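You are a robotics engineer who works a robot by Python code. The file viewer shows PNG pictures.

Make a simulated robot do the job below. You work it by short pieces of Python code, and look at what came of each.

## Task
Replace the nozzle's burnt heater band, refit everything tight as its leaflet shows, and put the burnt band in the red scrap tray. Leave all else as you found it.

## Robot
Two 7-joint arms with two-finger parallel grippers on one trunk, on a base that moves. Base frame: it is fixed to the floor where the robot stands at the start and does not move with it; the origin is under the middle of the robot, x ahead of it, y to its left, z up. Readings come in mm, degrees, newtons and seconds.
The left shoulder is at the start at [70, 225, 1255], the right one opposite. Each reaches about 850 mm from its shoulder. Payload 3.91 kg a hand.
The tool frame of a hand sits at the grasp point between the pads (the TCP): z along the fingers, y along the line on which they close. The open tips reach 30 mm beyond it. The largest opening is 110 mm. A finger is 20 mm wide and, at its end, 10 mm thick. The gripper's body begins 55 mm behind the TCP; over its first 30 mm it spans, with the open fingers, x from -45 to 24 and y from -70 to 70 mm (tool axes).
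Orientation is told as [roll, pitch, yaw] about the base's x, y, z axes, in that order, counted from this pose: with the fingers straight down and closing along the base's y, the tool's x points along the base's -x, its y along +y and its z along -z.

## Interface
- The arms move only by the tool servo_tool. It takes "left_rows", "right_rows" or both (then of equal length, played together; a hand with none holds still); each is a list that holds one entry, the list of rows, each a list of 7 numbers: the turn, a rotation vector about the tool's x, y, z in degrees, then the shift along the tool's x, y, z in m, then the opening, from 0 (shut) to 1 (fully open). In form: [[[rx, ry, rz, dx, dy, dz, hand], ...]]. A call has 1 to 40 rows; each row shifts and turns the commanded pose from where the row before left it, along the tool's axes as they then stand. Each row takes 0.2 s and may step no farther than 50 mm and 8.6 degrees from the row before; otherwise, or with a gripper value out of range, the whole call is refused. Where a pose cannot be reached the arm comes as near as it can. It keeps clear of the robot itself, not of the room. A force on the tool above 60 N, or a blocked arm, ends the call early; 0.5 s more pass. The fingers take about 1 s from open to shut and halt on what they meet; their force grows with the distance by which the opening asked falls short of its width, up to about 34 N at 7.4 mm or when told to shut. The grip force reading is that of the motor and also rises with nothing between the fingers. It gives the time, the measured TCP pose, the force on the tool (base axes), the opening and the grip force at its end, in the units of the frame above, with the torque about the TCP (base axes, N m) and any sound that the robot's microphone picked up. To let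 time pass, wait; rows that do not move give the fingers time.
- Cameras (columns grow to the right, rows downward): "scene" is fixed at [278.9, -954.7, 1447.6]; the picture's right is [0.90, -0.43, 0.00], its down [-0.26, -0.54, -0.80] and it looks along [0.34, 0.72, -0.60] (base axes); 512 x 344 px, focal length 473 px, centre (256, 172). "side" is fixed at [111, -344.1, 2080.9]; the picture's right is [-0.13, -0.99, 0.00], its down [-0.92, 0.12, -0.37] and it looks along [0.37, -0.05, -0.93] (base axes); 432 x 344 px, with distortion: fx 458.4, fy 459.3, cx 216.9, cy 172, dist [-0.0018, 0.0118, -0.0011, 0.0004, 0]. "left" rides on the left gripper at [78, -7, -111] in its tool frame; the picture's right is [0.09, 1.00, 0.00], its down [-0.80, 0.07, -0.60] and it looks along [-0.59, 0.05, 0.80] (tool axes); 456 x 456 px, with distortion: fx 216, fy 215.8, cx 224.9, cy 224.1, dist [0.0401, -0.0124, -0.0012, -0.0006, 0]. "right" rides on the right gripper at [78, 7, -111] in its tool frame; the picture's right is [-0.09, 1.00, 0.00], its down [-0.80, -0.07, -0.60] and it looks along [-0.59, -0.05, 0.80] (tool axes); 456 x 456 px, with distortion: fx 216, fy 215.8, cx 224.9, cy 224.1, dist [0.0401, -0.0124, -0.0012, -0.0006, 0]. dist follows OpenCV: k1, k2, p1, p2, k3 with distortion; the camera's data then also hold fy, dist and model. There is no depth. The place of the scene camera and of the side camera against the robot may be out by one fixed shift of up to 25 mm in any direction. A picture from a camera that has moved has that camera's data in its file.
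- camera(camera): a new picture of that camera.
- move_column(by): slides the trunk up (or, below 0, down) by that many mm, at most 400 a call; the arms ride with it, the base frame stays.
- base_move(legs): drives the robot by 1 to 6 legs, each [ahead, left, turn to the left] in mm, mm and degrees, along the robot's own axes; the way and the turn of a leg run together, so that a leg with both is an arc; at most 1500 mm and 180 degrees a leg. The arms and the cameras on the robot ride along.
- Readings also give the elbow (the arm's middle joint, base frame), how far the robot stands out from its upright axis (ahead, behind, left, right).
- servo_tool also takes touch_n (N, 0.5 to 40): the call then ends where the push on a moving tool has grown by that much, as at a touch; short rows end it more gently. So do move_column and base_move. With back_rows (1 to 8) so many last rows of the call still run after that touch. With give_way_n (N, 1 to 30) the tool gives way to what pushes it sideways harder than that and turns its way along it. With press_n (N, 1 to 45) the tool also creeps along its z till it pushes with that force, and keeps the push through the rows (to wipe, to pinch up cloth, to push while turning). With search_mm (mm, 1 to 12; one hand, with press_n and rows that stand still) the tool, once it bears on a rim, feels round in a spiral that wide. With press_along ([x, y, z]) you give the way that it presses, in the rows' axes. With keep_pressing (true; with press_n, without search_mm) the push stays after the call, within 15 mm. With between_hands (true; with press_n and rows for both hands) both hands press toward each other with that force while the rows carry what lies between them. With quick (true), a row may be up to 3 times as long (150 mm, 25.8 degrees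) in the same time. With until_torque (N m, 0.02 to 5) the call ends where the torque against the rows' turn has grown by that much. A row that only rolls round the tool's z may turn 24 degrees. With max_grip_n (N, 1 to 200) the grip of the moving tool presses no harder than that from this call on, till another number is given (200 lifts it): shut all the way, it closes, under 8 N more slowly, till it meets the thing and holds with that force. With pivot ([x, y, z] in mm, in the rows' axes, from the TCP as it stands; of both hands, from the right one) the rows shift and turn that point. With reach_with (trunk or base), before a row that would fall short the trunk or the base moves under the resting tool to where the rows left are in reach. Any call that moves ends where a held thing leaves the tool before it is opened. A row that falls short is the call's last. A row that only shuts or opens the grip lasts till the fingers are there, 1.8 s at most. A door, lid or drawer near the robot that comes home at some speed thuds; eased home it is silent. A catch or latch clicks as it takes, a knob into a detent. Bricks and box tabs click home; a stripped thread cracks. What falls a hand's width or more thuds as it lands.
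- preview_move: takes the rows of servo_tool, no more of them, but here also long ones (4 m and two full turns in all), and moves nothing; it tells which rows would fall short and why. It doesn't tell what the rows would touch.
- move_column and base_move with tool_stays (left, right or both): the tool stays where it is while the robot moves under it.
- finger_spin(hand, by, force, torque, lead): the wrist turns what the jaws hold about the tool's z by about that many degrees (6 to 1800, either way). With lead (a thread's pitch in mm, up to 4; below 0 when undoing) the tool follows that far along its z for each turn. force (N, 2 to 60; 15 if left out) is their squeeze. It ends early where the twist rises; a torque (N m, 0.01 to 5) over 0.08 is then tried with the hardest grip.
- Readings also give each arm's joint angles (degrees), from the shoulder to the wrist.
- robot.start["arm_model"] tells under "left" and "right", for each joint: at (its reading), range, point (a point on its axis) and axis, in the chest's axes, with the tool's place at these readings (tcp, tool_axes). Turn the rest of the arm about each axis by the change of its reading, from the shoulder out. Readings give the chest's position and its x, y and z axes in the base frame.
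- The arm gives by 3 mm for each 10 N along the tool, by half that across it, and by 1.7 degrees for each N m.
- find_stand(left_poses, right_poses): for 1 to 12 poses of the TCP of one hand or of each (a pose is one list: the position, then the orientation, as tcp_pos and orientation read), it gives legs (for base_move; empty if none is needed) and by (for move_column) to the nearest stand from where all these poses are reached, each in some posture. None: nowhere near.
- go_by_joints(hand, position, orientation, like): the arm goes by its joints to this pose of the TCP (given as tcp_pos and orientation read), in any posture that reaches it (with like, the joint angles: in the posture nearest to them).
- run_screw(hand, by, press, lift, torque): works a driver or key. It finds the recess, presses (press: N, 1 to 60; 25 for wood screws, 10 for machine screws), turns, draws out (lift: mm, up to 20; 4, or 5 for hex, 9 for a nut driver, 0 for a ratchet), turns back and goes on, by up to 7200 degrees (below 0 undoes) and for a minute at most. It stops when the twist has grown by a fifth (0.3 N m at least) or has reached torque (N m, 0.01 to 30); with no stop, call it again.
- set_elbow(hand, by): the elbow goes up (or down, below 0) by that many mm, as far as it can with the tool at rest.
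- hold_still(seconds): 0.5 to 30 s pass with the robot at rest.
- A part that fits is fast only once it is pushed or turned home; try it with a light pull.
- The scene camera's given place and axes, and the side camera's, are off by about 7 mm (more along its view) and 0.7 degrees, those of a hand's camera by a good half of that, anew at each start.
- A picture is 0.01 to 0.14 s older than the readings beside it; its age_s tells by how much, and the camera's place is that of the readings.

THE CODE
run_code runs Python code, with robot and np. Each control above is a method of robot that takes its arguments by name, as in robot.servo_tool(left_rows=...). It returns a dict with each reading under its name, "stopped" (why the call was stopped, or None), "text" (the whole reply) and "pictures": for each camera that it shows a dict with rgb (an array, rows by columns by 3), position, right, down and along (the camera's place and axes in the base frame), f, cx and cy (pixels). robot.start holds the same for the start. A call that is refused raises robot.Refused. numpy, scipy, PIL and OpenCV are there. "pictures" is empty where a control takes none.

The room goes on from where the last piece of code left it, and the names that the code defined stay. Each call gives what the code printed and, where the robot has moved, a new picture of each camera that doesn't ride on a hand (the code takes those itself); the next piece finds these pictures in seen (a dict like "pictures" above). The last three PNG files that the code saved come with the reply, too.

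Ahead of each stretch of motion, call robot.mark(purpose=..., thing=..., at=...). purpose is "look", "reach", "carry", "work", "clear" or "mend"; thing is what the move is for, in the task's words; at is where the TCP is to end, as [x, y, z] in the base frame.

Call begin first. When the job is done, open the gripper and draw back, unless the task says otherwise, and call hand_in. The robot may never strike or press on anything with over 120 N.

Request:
begin()

```text
The code runs in /workdir/runs/start0.
t: 0.0
left_tcp_pos: [374.7, -31.5, 1031.3]
left_orientation: [0.0, 0.1, 0.1]
left_wrist_force: [-0.3, -0.5, -0.4]
left_moment: [0.02, -0.02, 0.01]
left_grip_width: 110.1
left_grip_force: 0.1
left_joint angles: [114.5, 8.4, -105.5, 108.5, -71.1, 19.1, -169.9]
left_elbow: [340.2, 250.2, 1374.5]
right_tcp_pos: [374.3, -487.9, 1055.6]
right_orientation: [0.0, 0.0, 0.0]
right_wrist_force: [-0.3, -0.1, -0.2]
right_moment: [-0.01, -0.03, -0.01]
right_grip_width: 110.1
right_grip_force: 0.0
right_joint angles: [2.1, 115.5, -10.3, 107.4, -74.4, 21.8, 107.7]
right_elbow: [84.8, -496.3, 1381.6]
trunk travel left (down, up): [-750.0, 190.0]
robot x, y, heading: [-0.5, -2.9, -0.0]
stands out: [420.0, 265.0, 312.0, 571.0]
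chest position: [4.8, -2.6, 1255.6]
chest axes: [[1.0, 0.0, -0.0033], [0.0, 1.0, 0.0022], [0.0033, -0.0022, 1.0]]
at 0 s; pictures: scene, side
```

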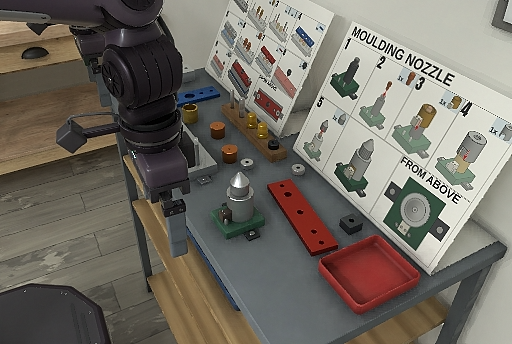

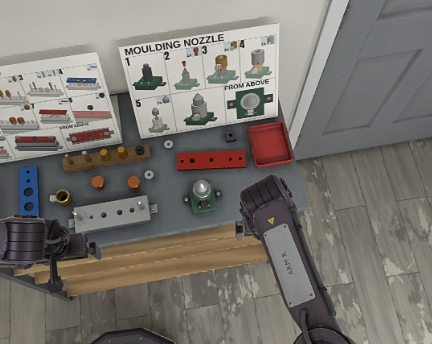

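```python
from PIL import Image
import cv2, os
print(os.getcwd())
print(robot.start.keys())
def save(p,name,scale=2,crop=None):
    im=Image.fromarray(np.asarray(p['rgb']).astype(np.uint8))
    if crop: im=im.crop(crop)
    im=im.resize((int(im.width*scale),int(im.height*scale)),Image.LANCZOS); im.save(name)
P={}
for c in ['scene','side','left','right']:
    r=robot.camera(camera=c)
    P[c]=r['pictures'][c]
    print(c,{k:v for k,v in P[c].items() if k!='rgb'})
save(P['scene'],'a.png',3)
save(P['left'],'b.png',2)
save(P['right'],'c.png',2)
print(robot.start['arm_model'])
```

```text
/workdir/runs/start0
dict_keys(['stopped', 'text', 't', 'left_tcp_pos', 'left_orientation', 'left_wrist_force', 'left_moment', 'left_grip_width', 'left_grip_force', 'left_joint angles', 'left_elbow', 'right_tcp_pos', 'right_orientation', 'right_wrist_force', 'right_moment', 'right_grip_width', 'right_grip_force', 'right_joint angles', 'right_elbow', 'trunk travel left (down, up)', 'robot x, y, heading', 'stands out', 'chest position', 'chest axes', 'pictures', 'arm_model'])
scene {'position': array([ 278.9, -954.7, 1447.6]), 'right': array([ 0.9027, -0.4302,  0.    ]), 'down': array([-0.2593, -0.544 , -0.798 ]), 'along': array([ 0.3433,  0.7204, -0.6027]), 'f': 472.6, 'cx': 256.0, 'cy': 172.0, 'age_s': 0.039}
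side {'position': array([ 111. , -344.1, 2080.9]), 'right': array([-0.1265, -0.992 ,  0.    ]), 'down': array([-0.9206,  0.1174, -0.3724]), 'along': array([ 0.3694, -0.0471, -0.9281]), 'f': 458.4, 'cx': 216.9, 'cy': 172.0, 'fy': 459.3, 'dist': array([-0.0018,  0.0118, -0.0011,  0.0004,  0.    ]), 'model': 'radial', 'age_s': 0.03}
left {'position': array([ 296.3,  -39.2, 1142.9]), 'right': array([-0.0881,  0.9961,  0.0016]), 'down': array([0.8029, 0.07  , 0.592 ]), 'along': array([ 0.5896,  0.0536, -0.8059]), 'f': 216.0, 'cx': 224.9, 'cy': 224.1, 'fy': 215.8, 'dist': array([ 0.0401, -0.0124, -0.0012, -0.0006,  0.    ]), 'model': 'radial', 'age_s': 0.041}
right {'position': array([ 295.6, -481.5, 1166.6]), 'right': array([0.0897, 0.996 , 0.0011]), 'down': array([ 0.8023, -0.0728,  0.5924]), 'along': array([ 0.5902, -0.0522, -0.8056]), 'f': 216.0, 'cx': 224.9, 'cy': 224.1, 'fy': 215.8, 'dist': array([ 0.0401, -0.0124, -0.0012, -0.0006,  0.    ]), 'model': 'radial', 'age_s': 0.034}
{'left': {'at': [114.5, 8.35, -105.47, 108.55, -71.06, 19.14, -169.88], 'range': [[-66.0, 170.0], [-23.0, 147.0], [-147.0, 147.0], [2.0, 144.0], [-84.0, 84.0], [-115.0, 115.0], [-172.0, 172.0]], 'point': [[65.8, 157.8, 0.1], [65.8, 227.8, -0.1], [146.7, 240.9, 37.1], [340.2, 252.5, 120.2], [341.8, -21.8, 40.3], [366.4, -26.3, -30.4], [366.7, -26.5, -85.4]], 'axis': [[0.0, -1.0, 0.0022], [-0.4178, 0.002, 0.9085], [-0.8989, -0.1462, -0.413], [0.3674, 0.2619, -0.8924], [-0.9281, 0.1649, -0.3338], [0.1758, 0.9844, -0.0024], [-0.0057, 0.0034, 1.0]], 'slides': [False, False, False, False, False, False, False], 'tcp': [367.5, -27.0, -220.4], 'tool_axes': [[-1.0, 0.0, -0.0057], [0.0001, 1.0, -0.0034], [0.0057, -0.0034, -1.0]]}, 'right': {'at': [2.09, 115.48, -10.3, 107.44, -74.36, 21.78, 107.72], 'range':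 [[-66.0, 170.0], [-23.0, 147.0], [-147.0, 147.0], [2.0, 144.0], [-84.0, 84.0], [-115.0, 115.0], [-172.0, 172.0]], 'point': [[65.8, -152.2, 0.8], [65.8, -222.2, 0.9], [64.3, -303.4, 39.8], [80.4, -494.3, 128.0], [356.6, -456.0, 65.5], [365.4, -482.7, -4.0], [365.7, -482.9, -59.0]], 'axis': [[0.0, -1.0, 0.0022], [-0.9992, -0.0001, -0.0399], [-0.0171, -0.9018, 0.4318], [0.1433, 0.4252, 0.8937], [0.2802, -0.8835, 0.3754], [0.9527, 0.304, 0.0043], [0.0056, -0.0032, -1.0]], 'slides': [False, False, False, False, False, False, False], 'tcp': [366.5, -483.3, -194.0], 'tool_axes': [[-1.0, 0.0005, -0.0056], [0.0005, 1.0, -0.0032], [0.0056, -0.0032, -1.0]]}}
at 0 s; pictures: a.png, b.png, c.png
```

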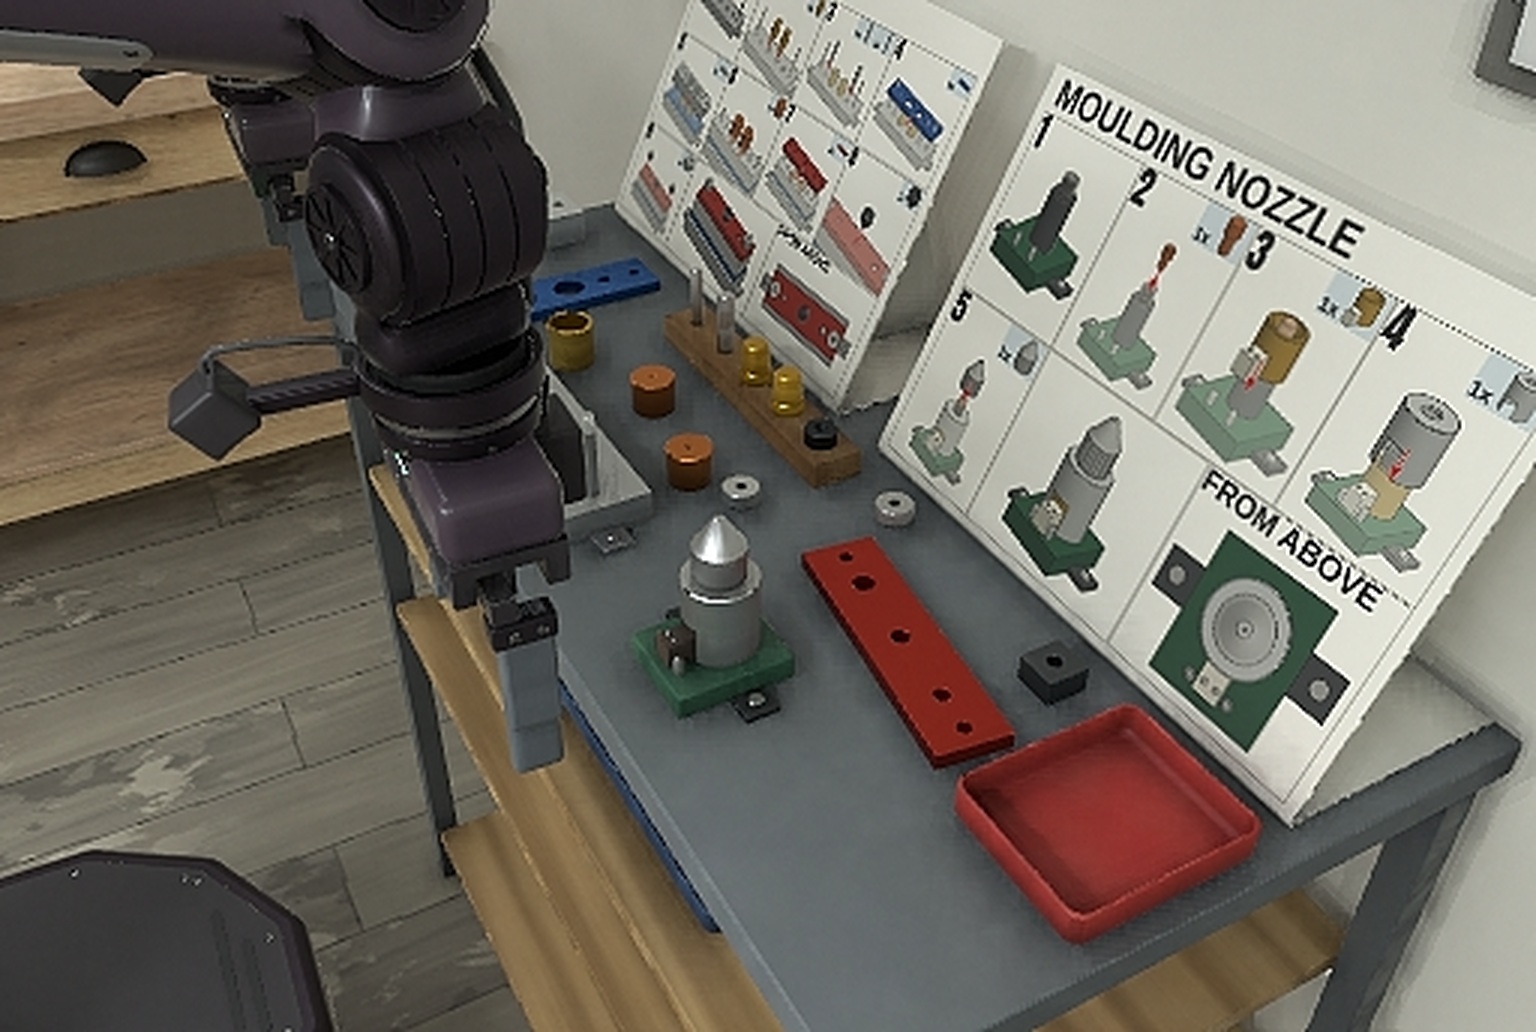

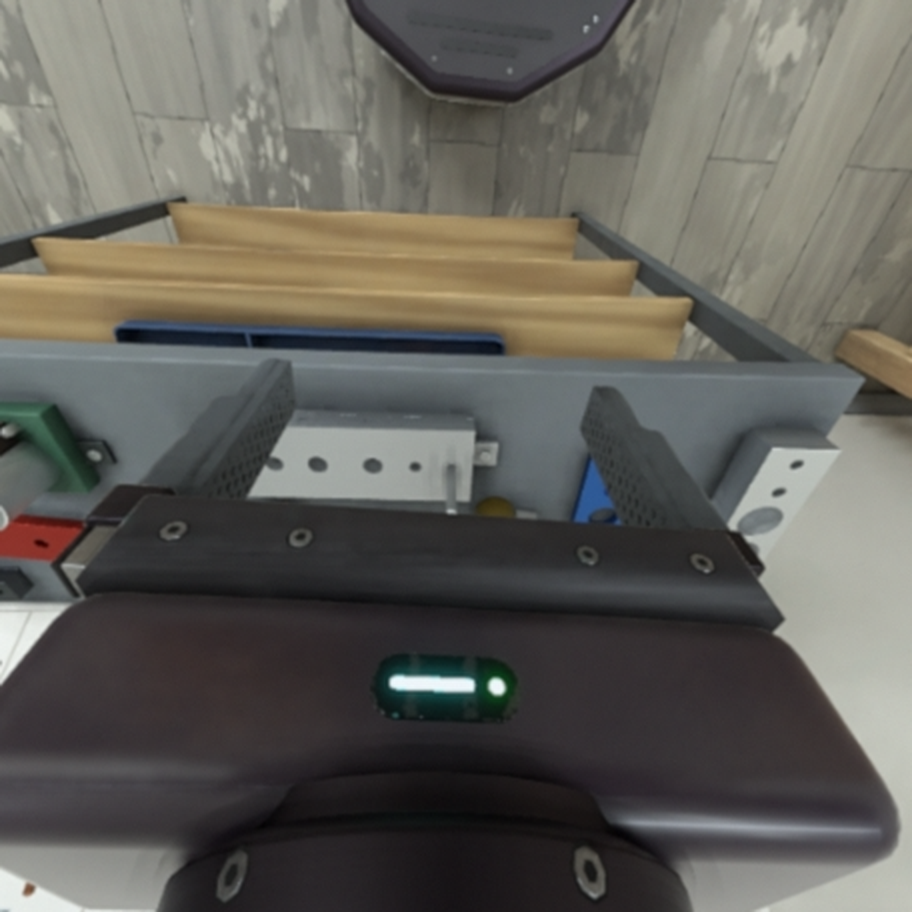

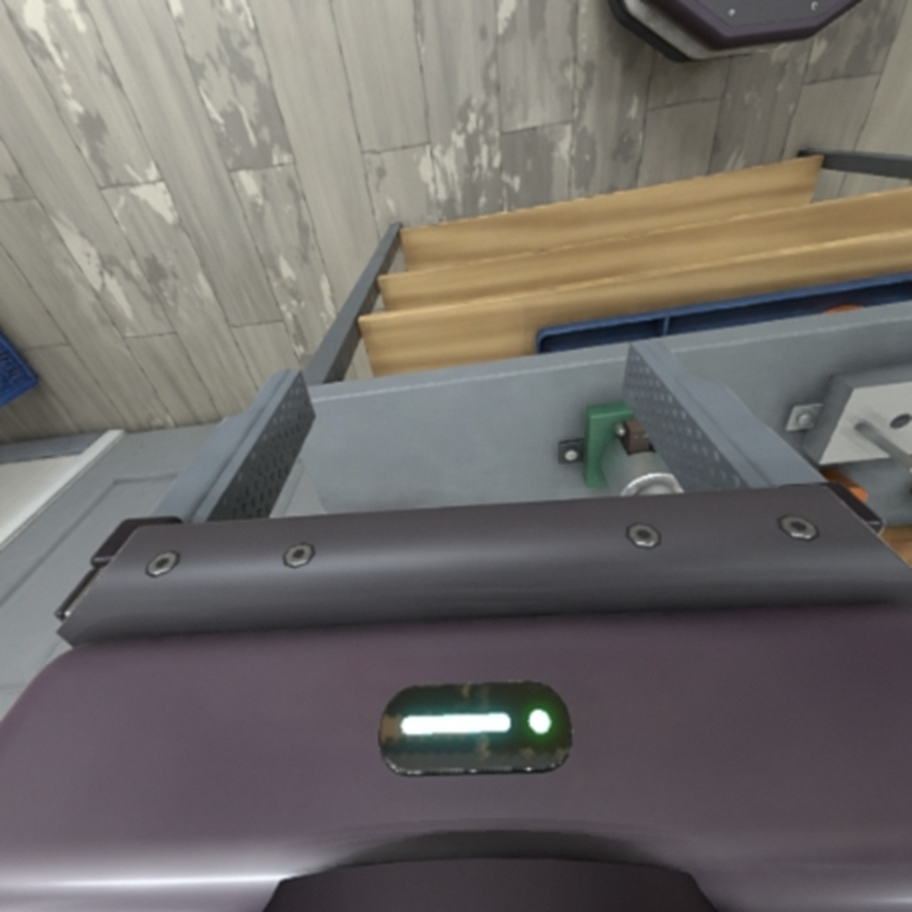

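```python
def stack(c,n=8):
    a=[robot.camera(camera=c)['pictures'][c] for i in range(n)]
    p=dict(a[0]); p['rgb']=np.mean([x['rgb'].astype(float) for x in a],0).round().clip(0,255).astype(np.uint8)
    return p
P['scene']=stack('scene');P['side']=stack('side')
save(P['scene'],'a.png',6,(285,10,512,280))
save(P['side'],'b.png',7,(110,15,295,145))
save(P['side'],'c.png',5,(0,110,300,270))
```

```text
at 0 s; pictures: a.png, b.png, c.png
```

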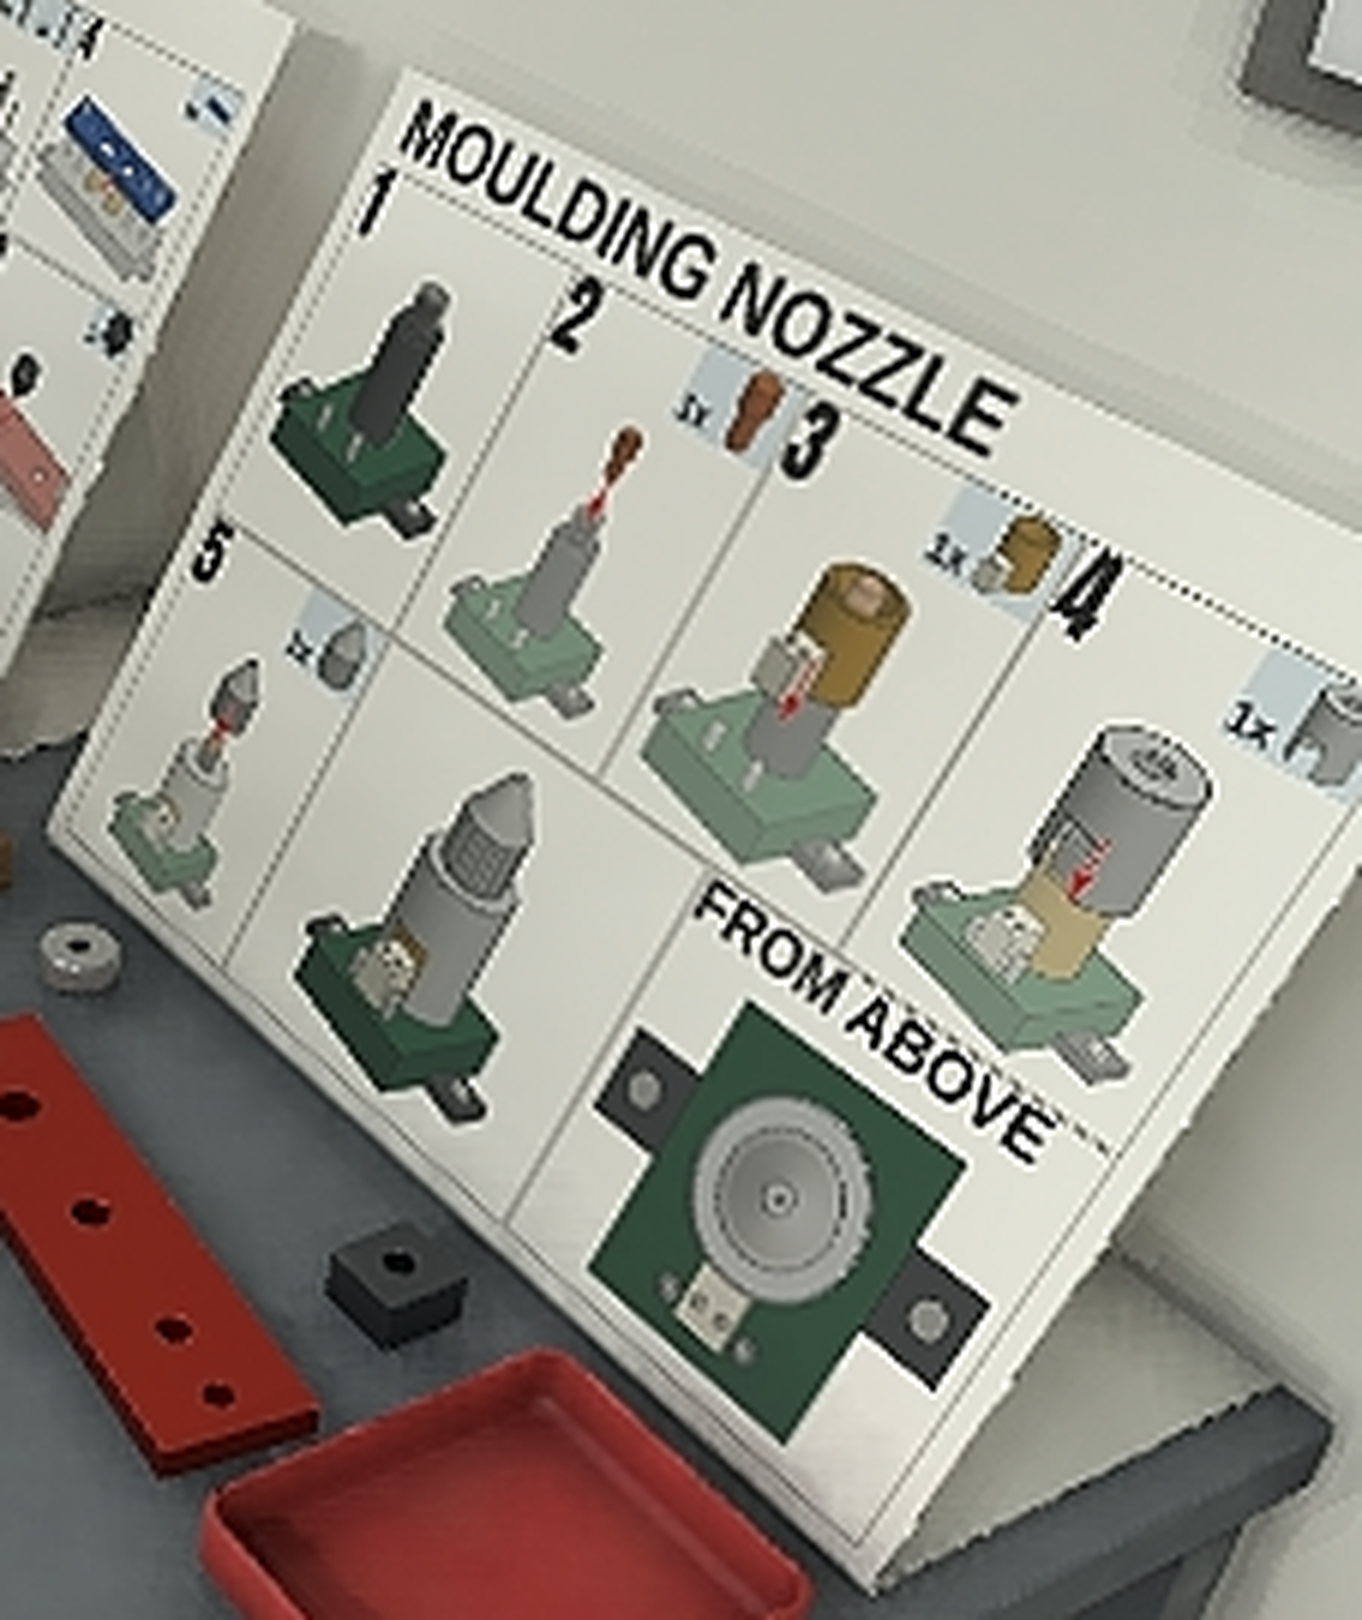

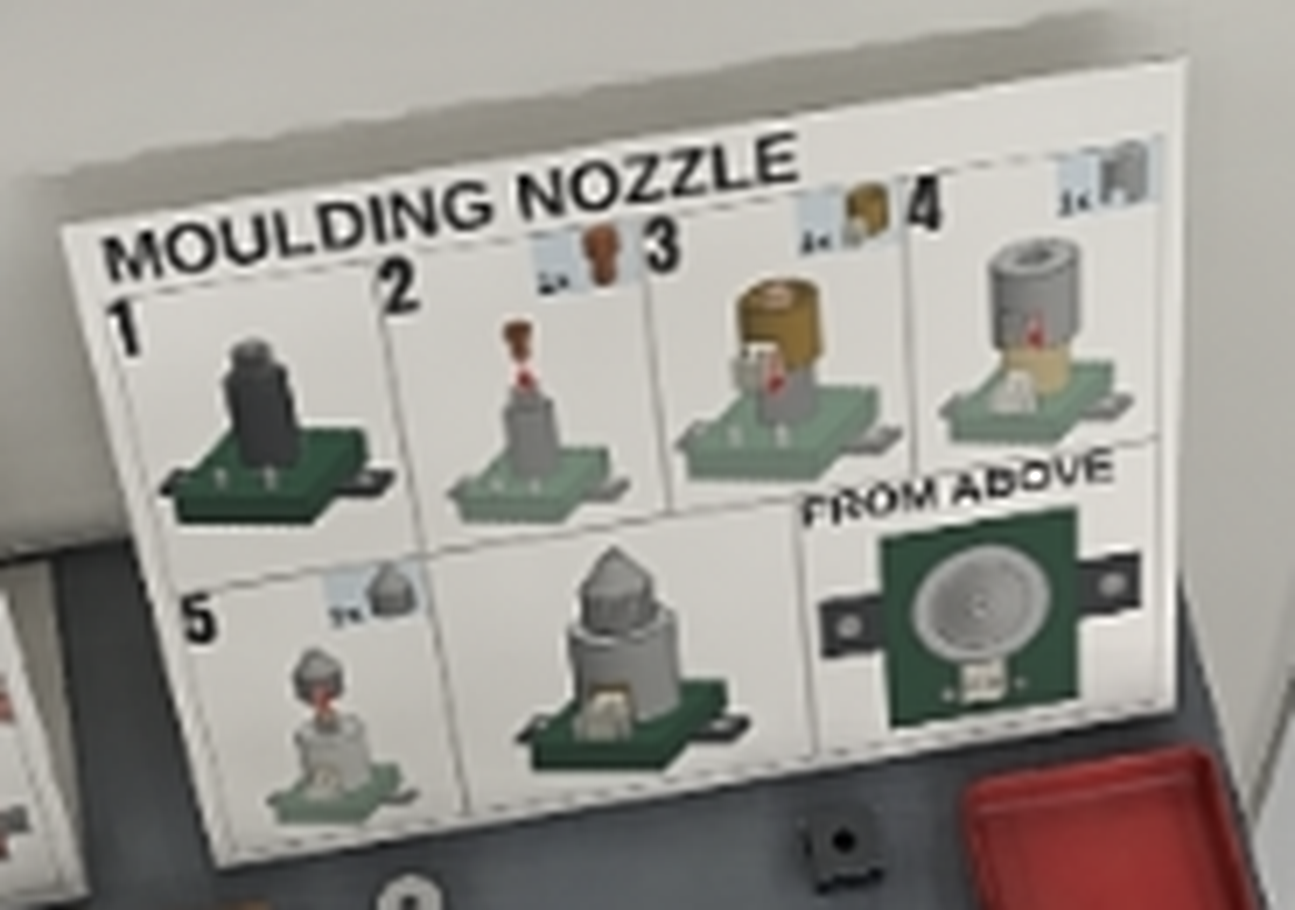

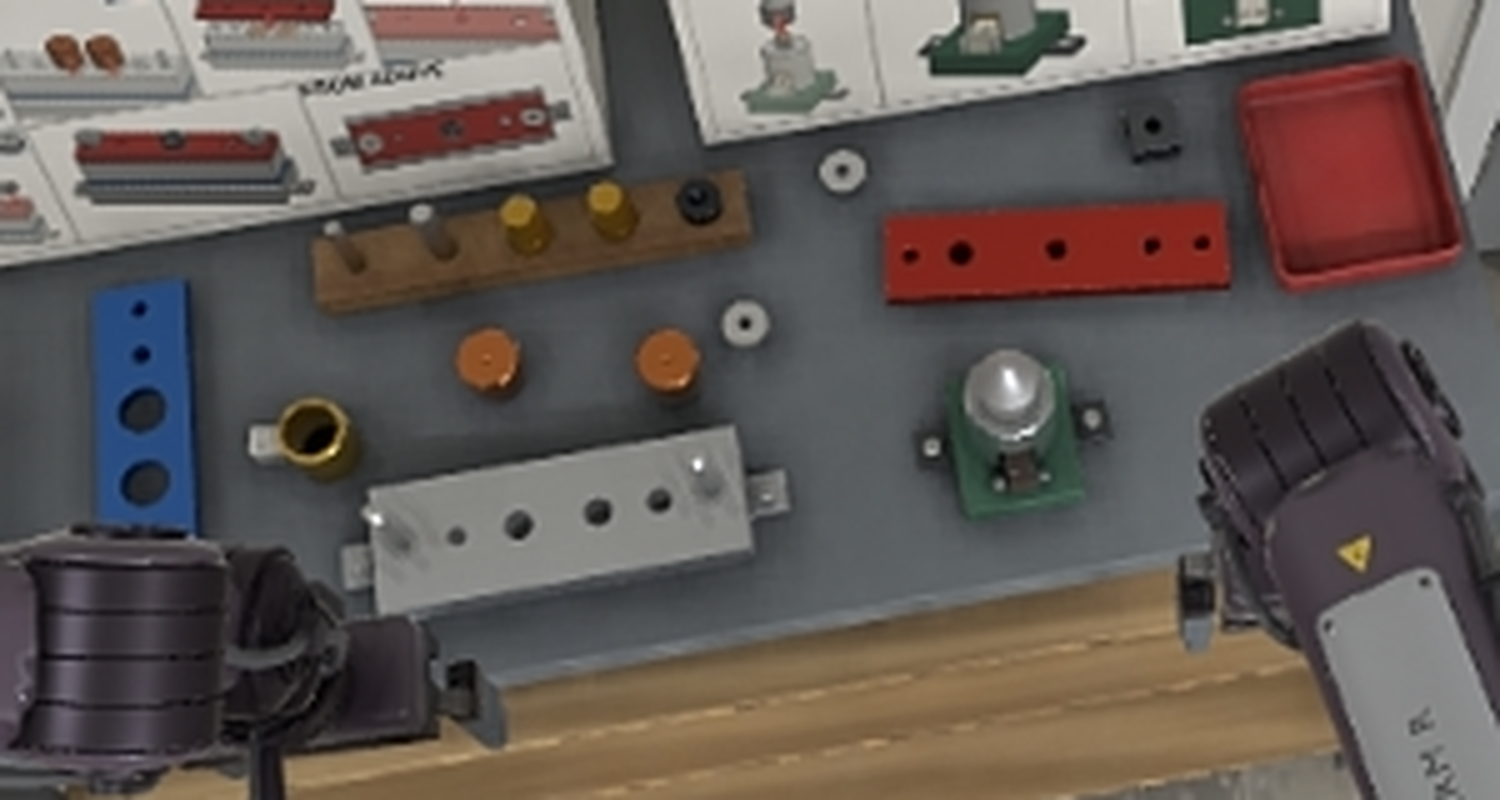

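```python
def grid(p,name,crop,scale,step=5):
    from PIL import ImageDraw
    im=Image.fromarray(np.asarray(p['rgb']).astype(np.uint8)).crop(crop)
    im=im.resize((int(im.width*scale),int(im.height*scale)),Image.BICUBIC)
    d=ImageDraw.Draw(im)
    for x in range((crop[0]//step+1)*step,crop[2],step):
        X=(x-crop[0]+0.5)*scale
        d.line([(X,0),(X,8)],fill=(255,255,0)); 
        if x%(2*step)==0: d.text((X-8,10),str(x),fill=(255,255,0))
    for y in range((crop[1]//step+1)*step,crop[3],step):
        Y=(y-crop[1]+0.5)*scale
        d.line([(0,Y),(8,Y)],fill=(255,255,0)); 
        if y%(2*step)==0: d.text((10,Y-5),str(y),fill=(255,255,0))
    im.save(name)
grid(P['scene'],'a.png',(200,160,280,250),12)
grid(P['side'],'b.png',(170,165,235,225),16)
grid(P['scene'],'c.png',(165,80,265,190),10)
```

```text
at 0 s; pictures: a.png, b.png, c.png
```

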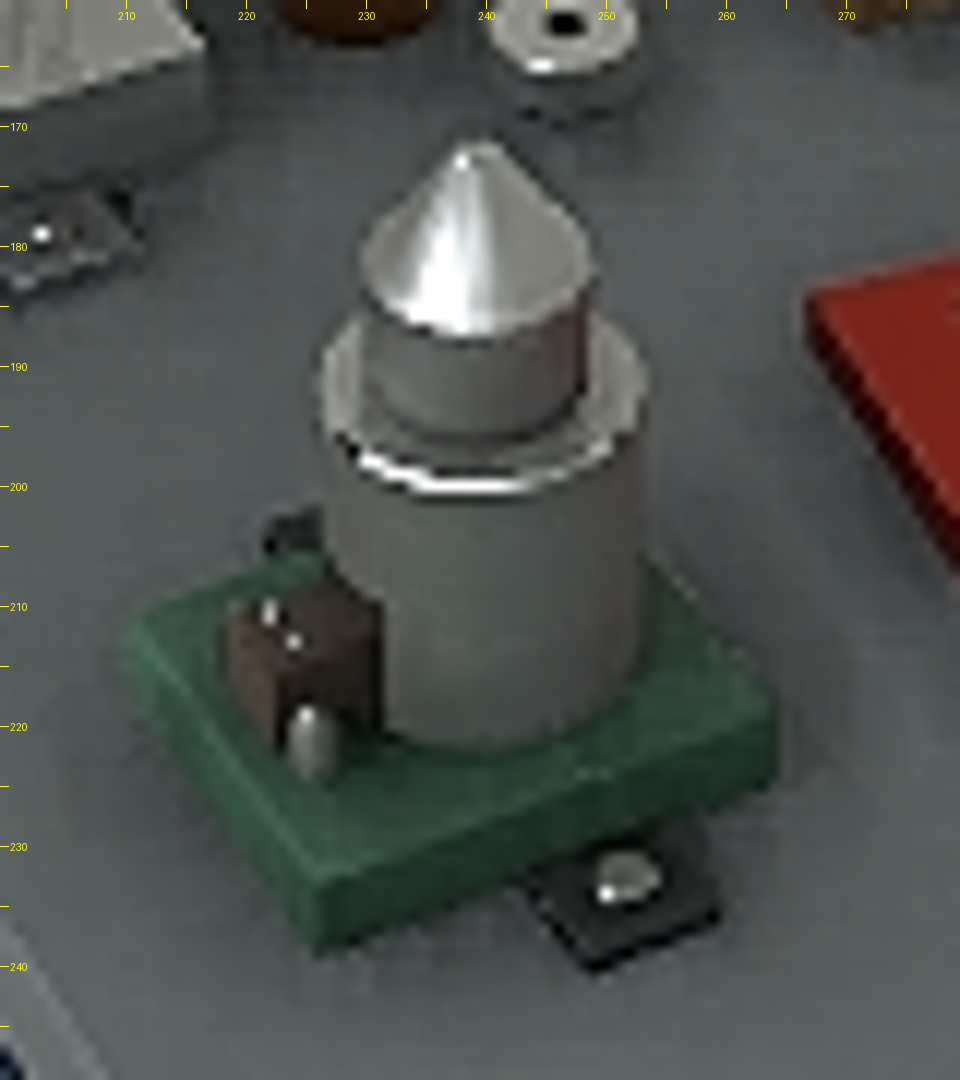

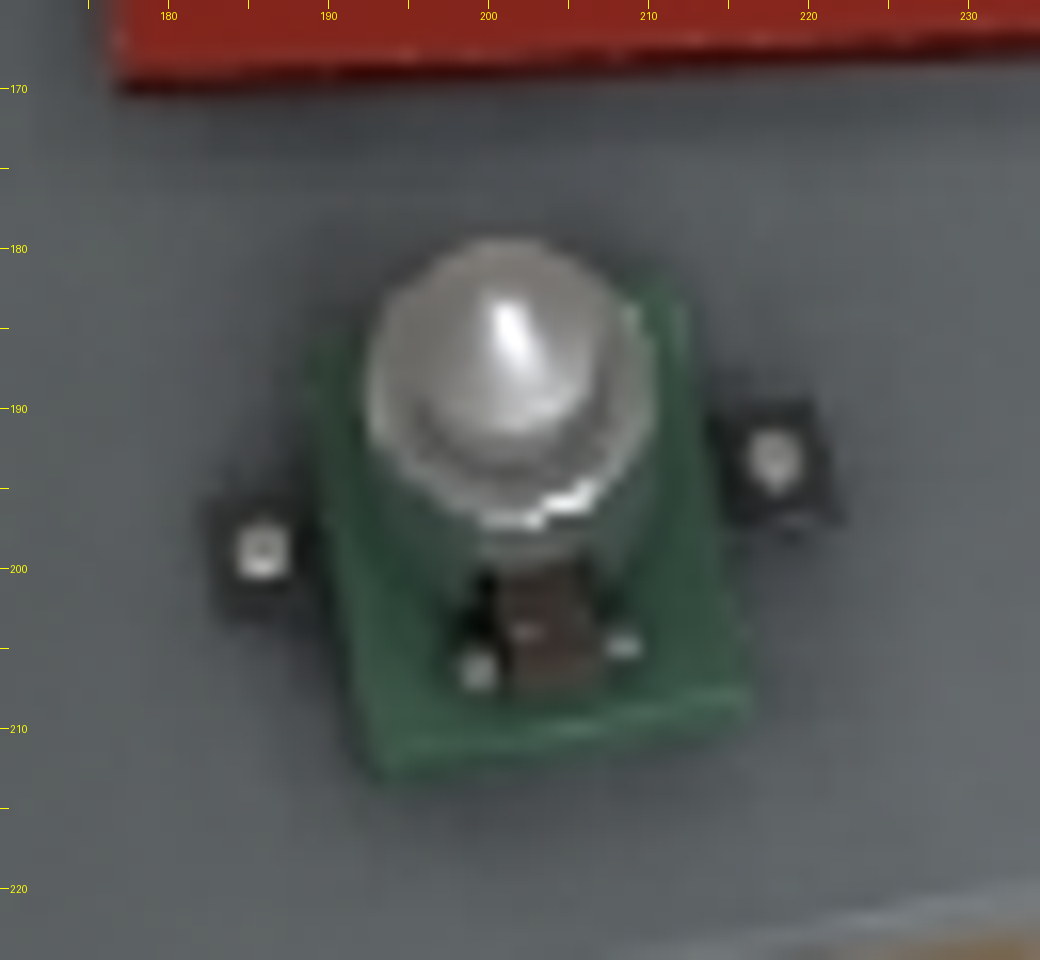

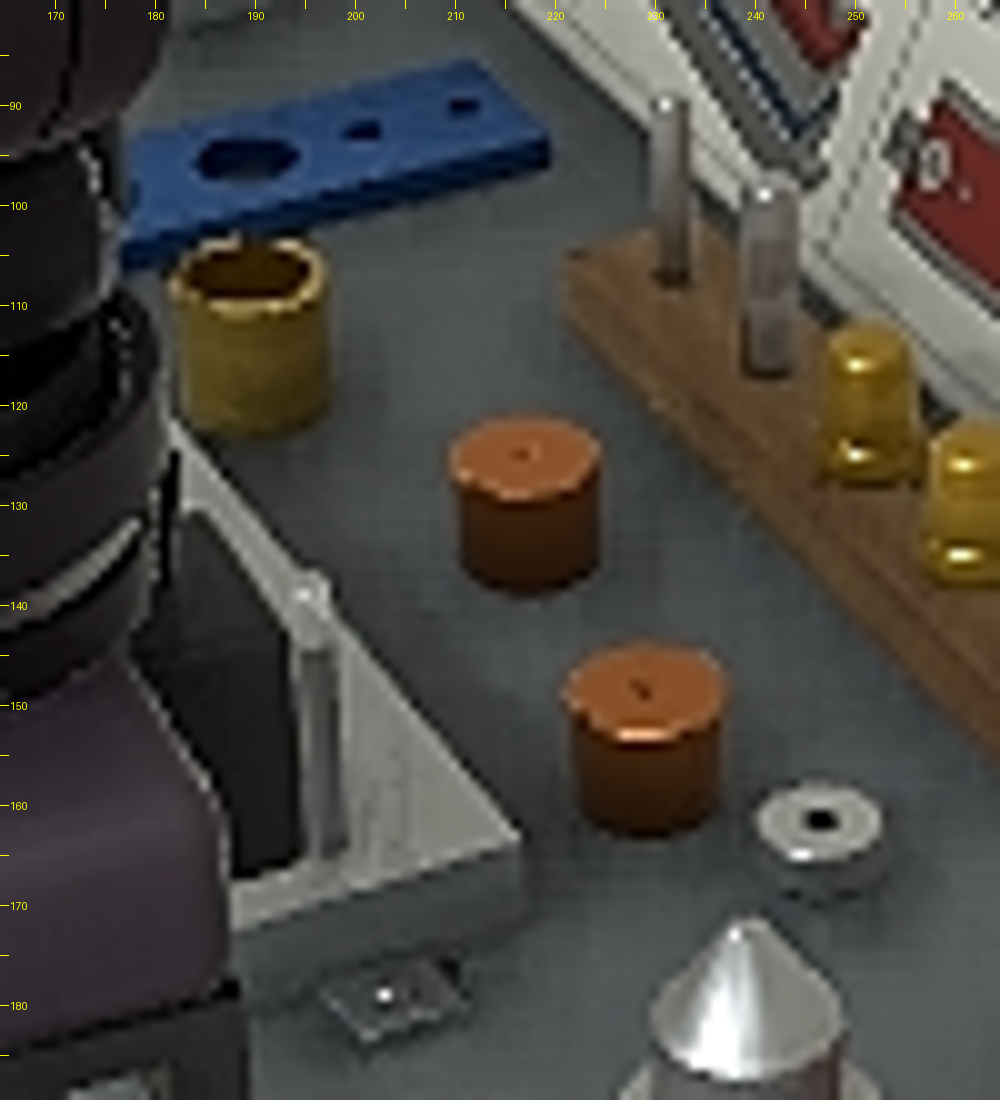

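```python
from scipy.spatial.transform import Rotation as Rot
from scipy.optimize import least_squares
np.set_printoptions(precision=2,suppress=True,linewidth=150)
def Kd(p):
    K=np.array([[p['f'],0,p['cx']],[0,p.get('fy',p['f']),p['cy']],[0,0,1.]]); d=np.array(p.get('dist',np.zeros(5)),float); return K,d
def Rc(p): return np.array([p['right'],p['down'],p['along']],float)
def ray(p,uv):
    K,d=Kd(p); n=cv2.undistortPoints(np.array([[uv]],float),K,d)[0,0]
    v=Rc(p).T@np.array([n[0],n[1],1.]); return np.array(p['position'],float),v/np.linalg.norm(v)
def proj(p,X):
    K,d=Kd(p); X=np.atleast_2d(X).astype(float); c=(X-np.array(p['position']))@Rc(p).T
    return cv2.projectPoints(c,np.zeros(3),np.zeros(3),K,d)[0][:,0]
def atz(p,uv,z):
    o,v=ray(p,uv); return o+v*(z-o[2])/v[2]
def tri(*obs):
    A=np.zeros((3,3));b=np.zeros(3)
    rs=[ray(p,uv) for p,uv in obs]
    for o,v in rs:
        M=np.eye(3)-np.outer(v,v);A+=M;b+=M@o
    X=np.linalg.solve(A,b)
    return X,np.array([np.linalg.norm(np.cross(X-o,v)) for o,v in rs])
S,D,L,R=P['scene'],P['side'],P['left'],P['right']
print('tip',tri((S,(239,172)),(D,(200.8,183))))
print('screwR',tri((S,(251.8,232.3)),(D,(218,193))), tri((S,(251.8,232.3)),(D,(218,193)),(R,(285.5,227))))
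print('screwL',tri((D,(185.8,198.8)),(L,(47,227))))
print('corner',tri((S,(226,232.5)),(D,(216.3,208))))
print('corner',tri((S,(210,211.5)),(D,(193,212))))
print('corner',tri((S,(264,218)),(D,(212,182))))
print('pinR',tri((S,(225.5,219)),(D,(208.5,204.8))))
print('band',tri((S,(189.3,106.7)),(D,(62.5,195.5))))
print('orange',tri((S,(216.7,125)),(D,(97,181.5))),tri((S,(228.7,148.5)),(D,(133,181.5))))
print('nut',tri((S,(246.5,161.5)),(D,(148.6,174.2))))
print('plate screw', tri((S,(204,179)),(D,(153,208.5))), tri((R,(402.5,209)),(D,(153,208.5))))
grid(R,'a.png',(260,160,456,280),6,10)
grid(L,'b.png',(0,160,330,300),4,10)
grid(D,'c.png',(40,175,110,235),14)
```

```text
tip (array([ 532.51, -355.38,  956.86]), array([0.47, 0.47]))
screwR (array([ 535.11, -401.35,  852.46]), array([0.86, 0.86])) (array([ 535.72, -398.99,  855.19]), array([4.04, 2.4 , 5.98]))
screwL (array([ 532.48, -307.5 ,  856.97]), array([3.85, 3.85]))
corner (array([ 489.5, -390.7,  861.4]), array([0.33, 0.33]))
corner (array([ 485.53, -325.16,  860.05]), array([1.36, 1.36]))
corner (array([ 565.91, -388.11,  863.89]), array([0.93, 0.93]))
pinR (array([ 497.66, -370.05,  873.15]), array([0.38, 0.38]))
band (array([569.51,  26.38, 884.04]), array([2.28, 2.28]))
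orange (array([602.92, -67.08, 874.88]), array([2., 2.])) (array([ 590.64, -167.4 ,  874.15]), array([1.84, 1.84]))
nut (array([ 612.61, -211.08,  861.13]), array([1.73, 1.73]))
plate screw (array([ 513.66, -214.74,  849.26]), array([0.89, 0.89])) (array([ 507.73, -217.23,  871.31]), array([0.39, 0.39]))
at 0 s; pictures: a.png, b.png, c.png
```

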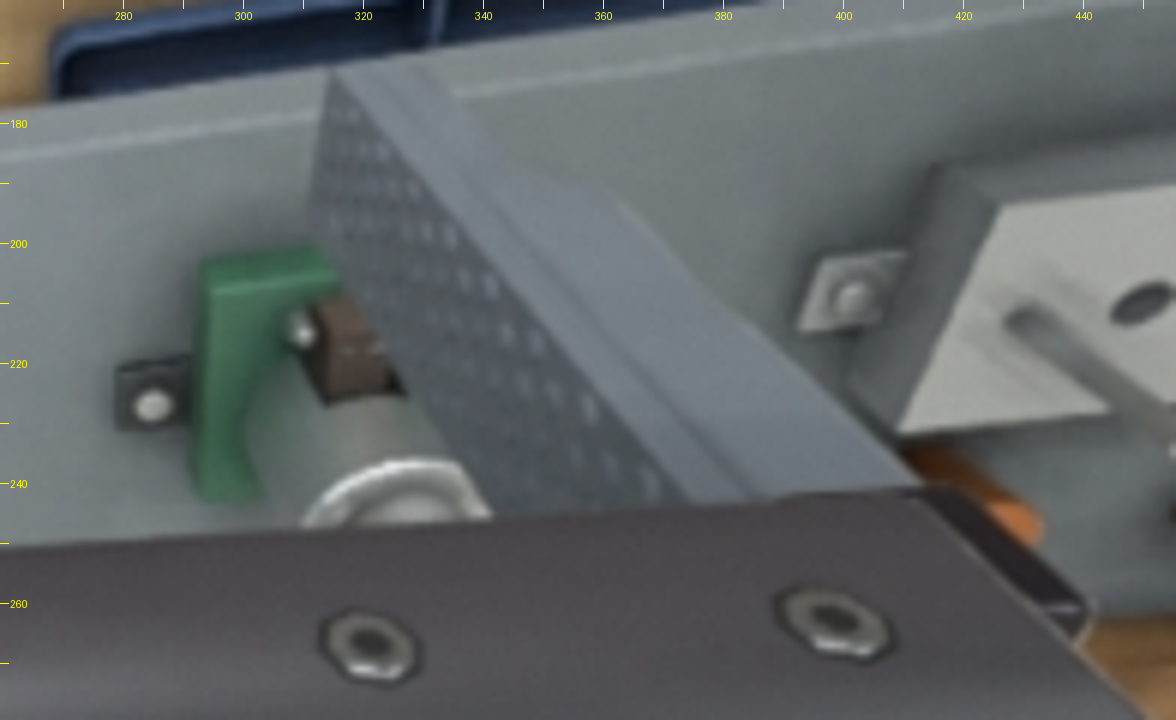

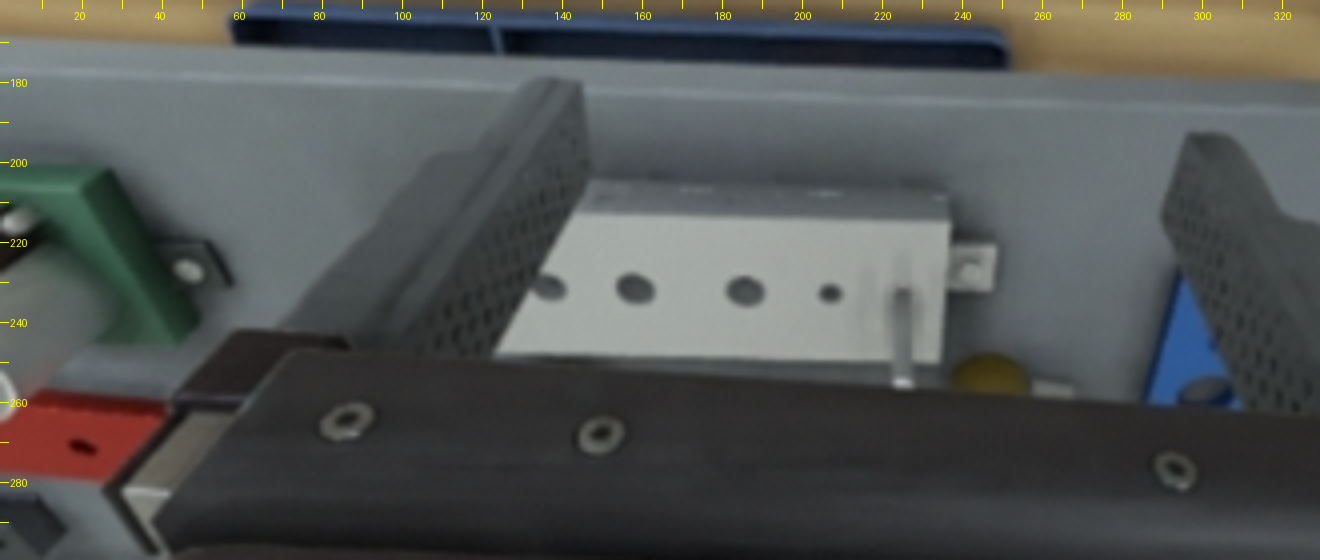

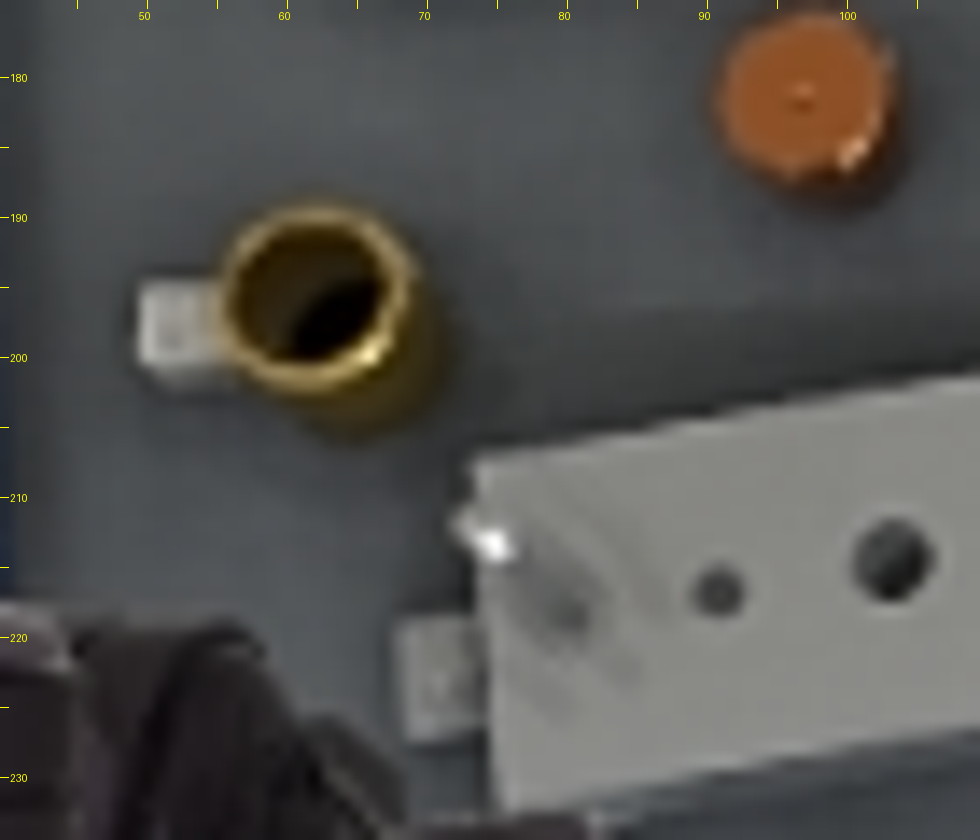

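```python
from PIL import ImageDraw
R0=np.diag([-1.,1.,-1.])
def Rtool(o): return Rot.from_euler('xyz',o,degrees=True).as_matrix()@R0
def pose(r,h): return np.array(r[h+'_tcp_pos'],float),Rtool(r[h+'_orientation'])
st=robot.hold_still if False else None
def shot(c,n=4):
    rs=[robot.camera(camera=c) for i in range(n)]
    p=dict(rs[0]['pictures'][c]); p['rgb']=np.mean([x['pictures'][c]['rgb'].astype(float) for x in rs],0).round().clip(0,255).astype(np.uint8)
    p['read']={k:v for k,v in rs[0].items() if k not in('pictures','text')}
    return p
R=shot('right');L=shot('left')
print(R['read'].keys())
def overlay(p,name,crop,scale,polys=(),pts=(),step=10):
    grid(p,name,crop,scale,step)
    im=Image.open(name);d=ImageDraw.Draw(im)
    f=lambda uv:[((u-crop[0]+0.5)*scale,(v-crop[1]+0.5)*scale) for u,v in uv]
    for pl in polys: d.line(f(proj(p,pl)),fill=(255,0,0),width=1)
    for X in pts:
        (x,y),=f(proj(p,X)); d.line([(x-5,y),(x+5,y)],fill=(0,255,255));d.line([(x,y-5),(x,y+5)],fill=(0,255,255))
    im.save(name)
def fingers(t,Rm,w):
    out=[]
    for s in (-1,1):
        q=np.array([[10,s*w/2,-30],[10,s*w/2,30],[-10,s*w/2,30],[-10,s*w/2,-30]]); out.append(t+q@Rm.T)
        q=np.array([[10,s*w/2,30],[10,s*(w/2+10),30],[-10,s*(w/2+10),30],[-10,s*w/2,30]]); out.append(t+q@Rm.T)
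    return out
tR,RR=pose(robot.start,'right');tL,RL=pose(robot.start,'left')
overlay(R,'a.png',(80,150,400,280),4.5,fingers(tR,RR,110))
overlay(L,'b.png',(60,150,380,280),4.5,fingers(tL,RL,110))
overlay(S,'c.png',(120,170,220,280),9,fingers(tR,RR,110))
print(RR.T@(R['position']-tR),RL.T@(L['position']-tL))
```

```text
dict_keys(['stopped', 'taken'])
[  78.7    6.4 -111. ] [  78.61   -7.56 -111.46]
at 0 s; pictures: a.png, b.png, c.png
```

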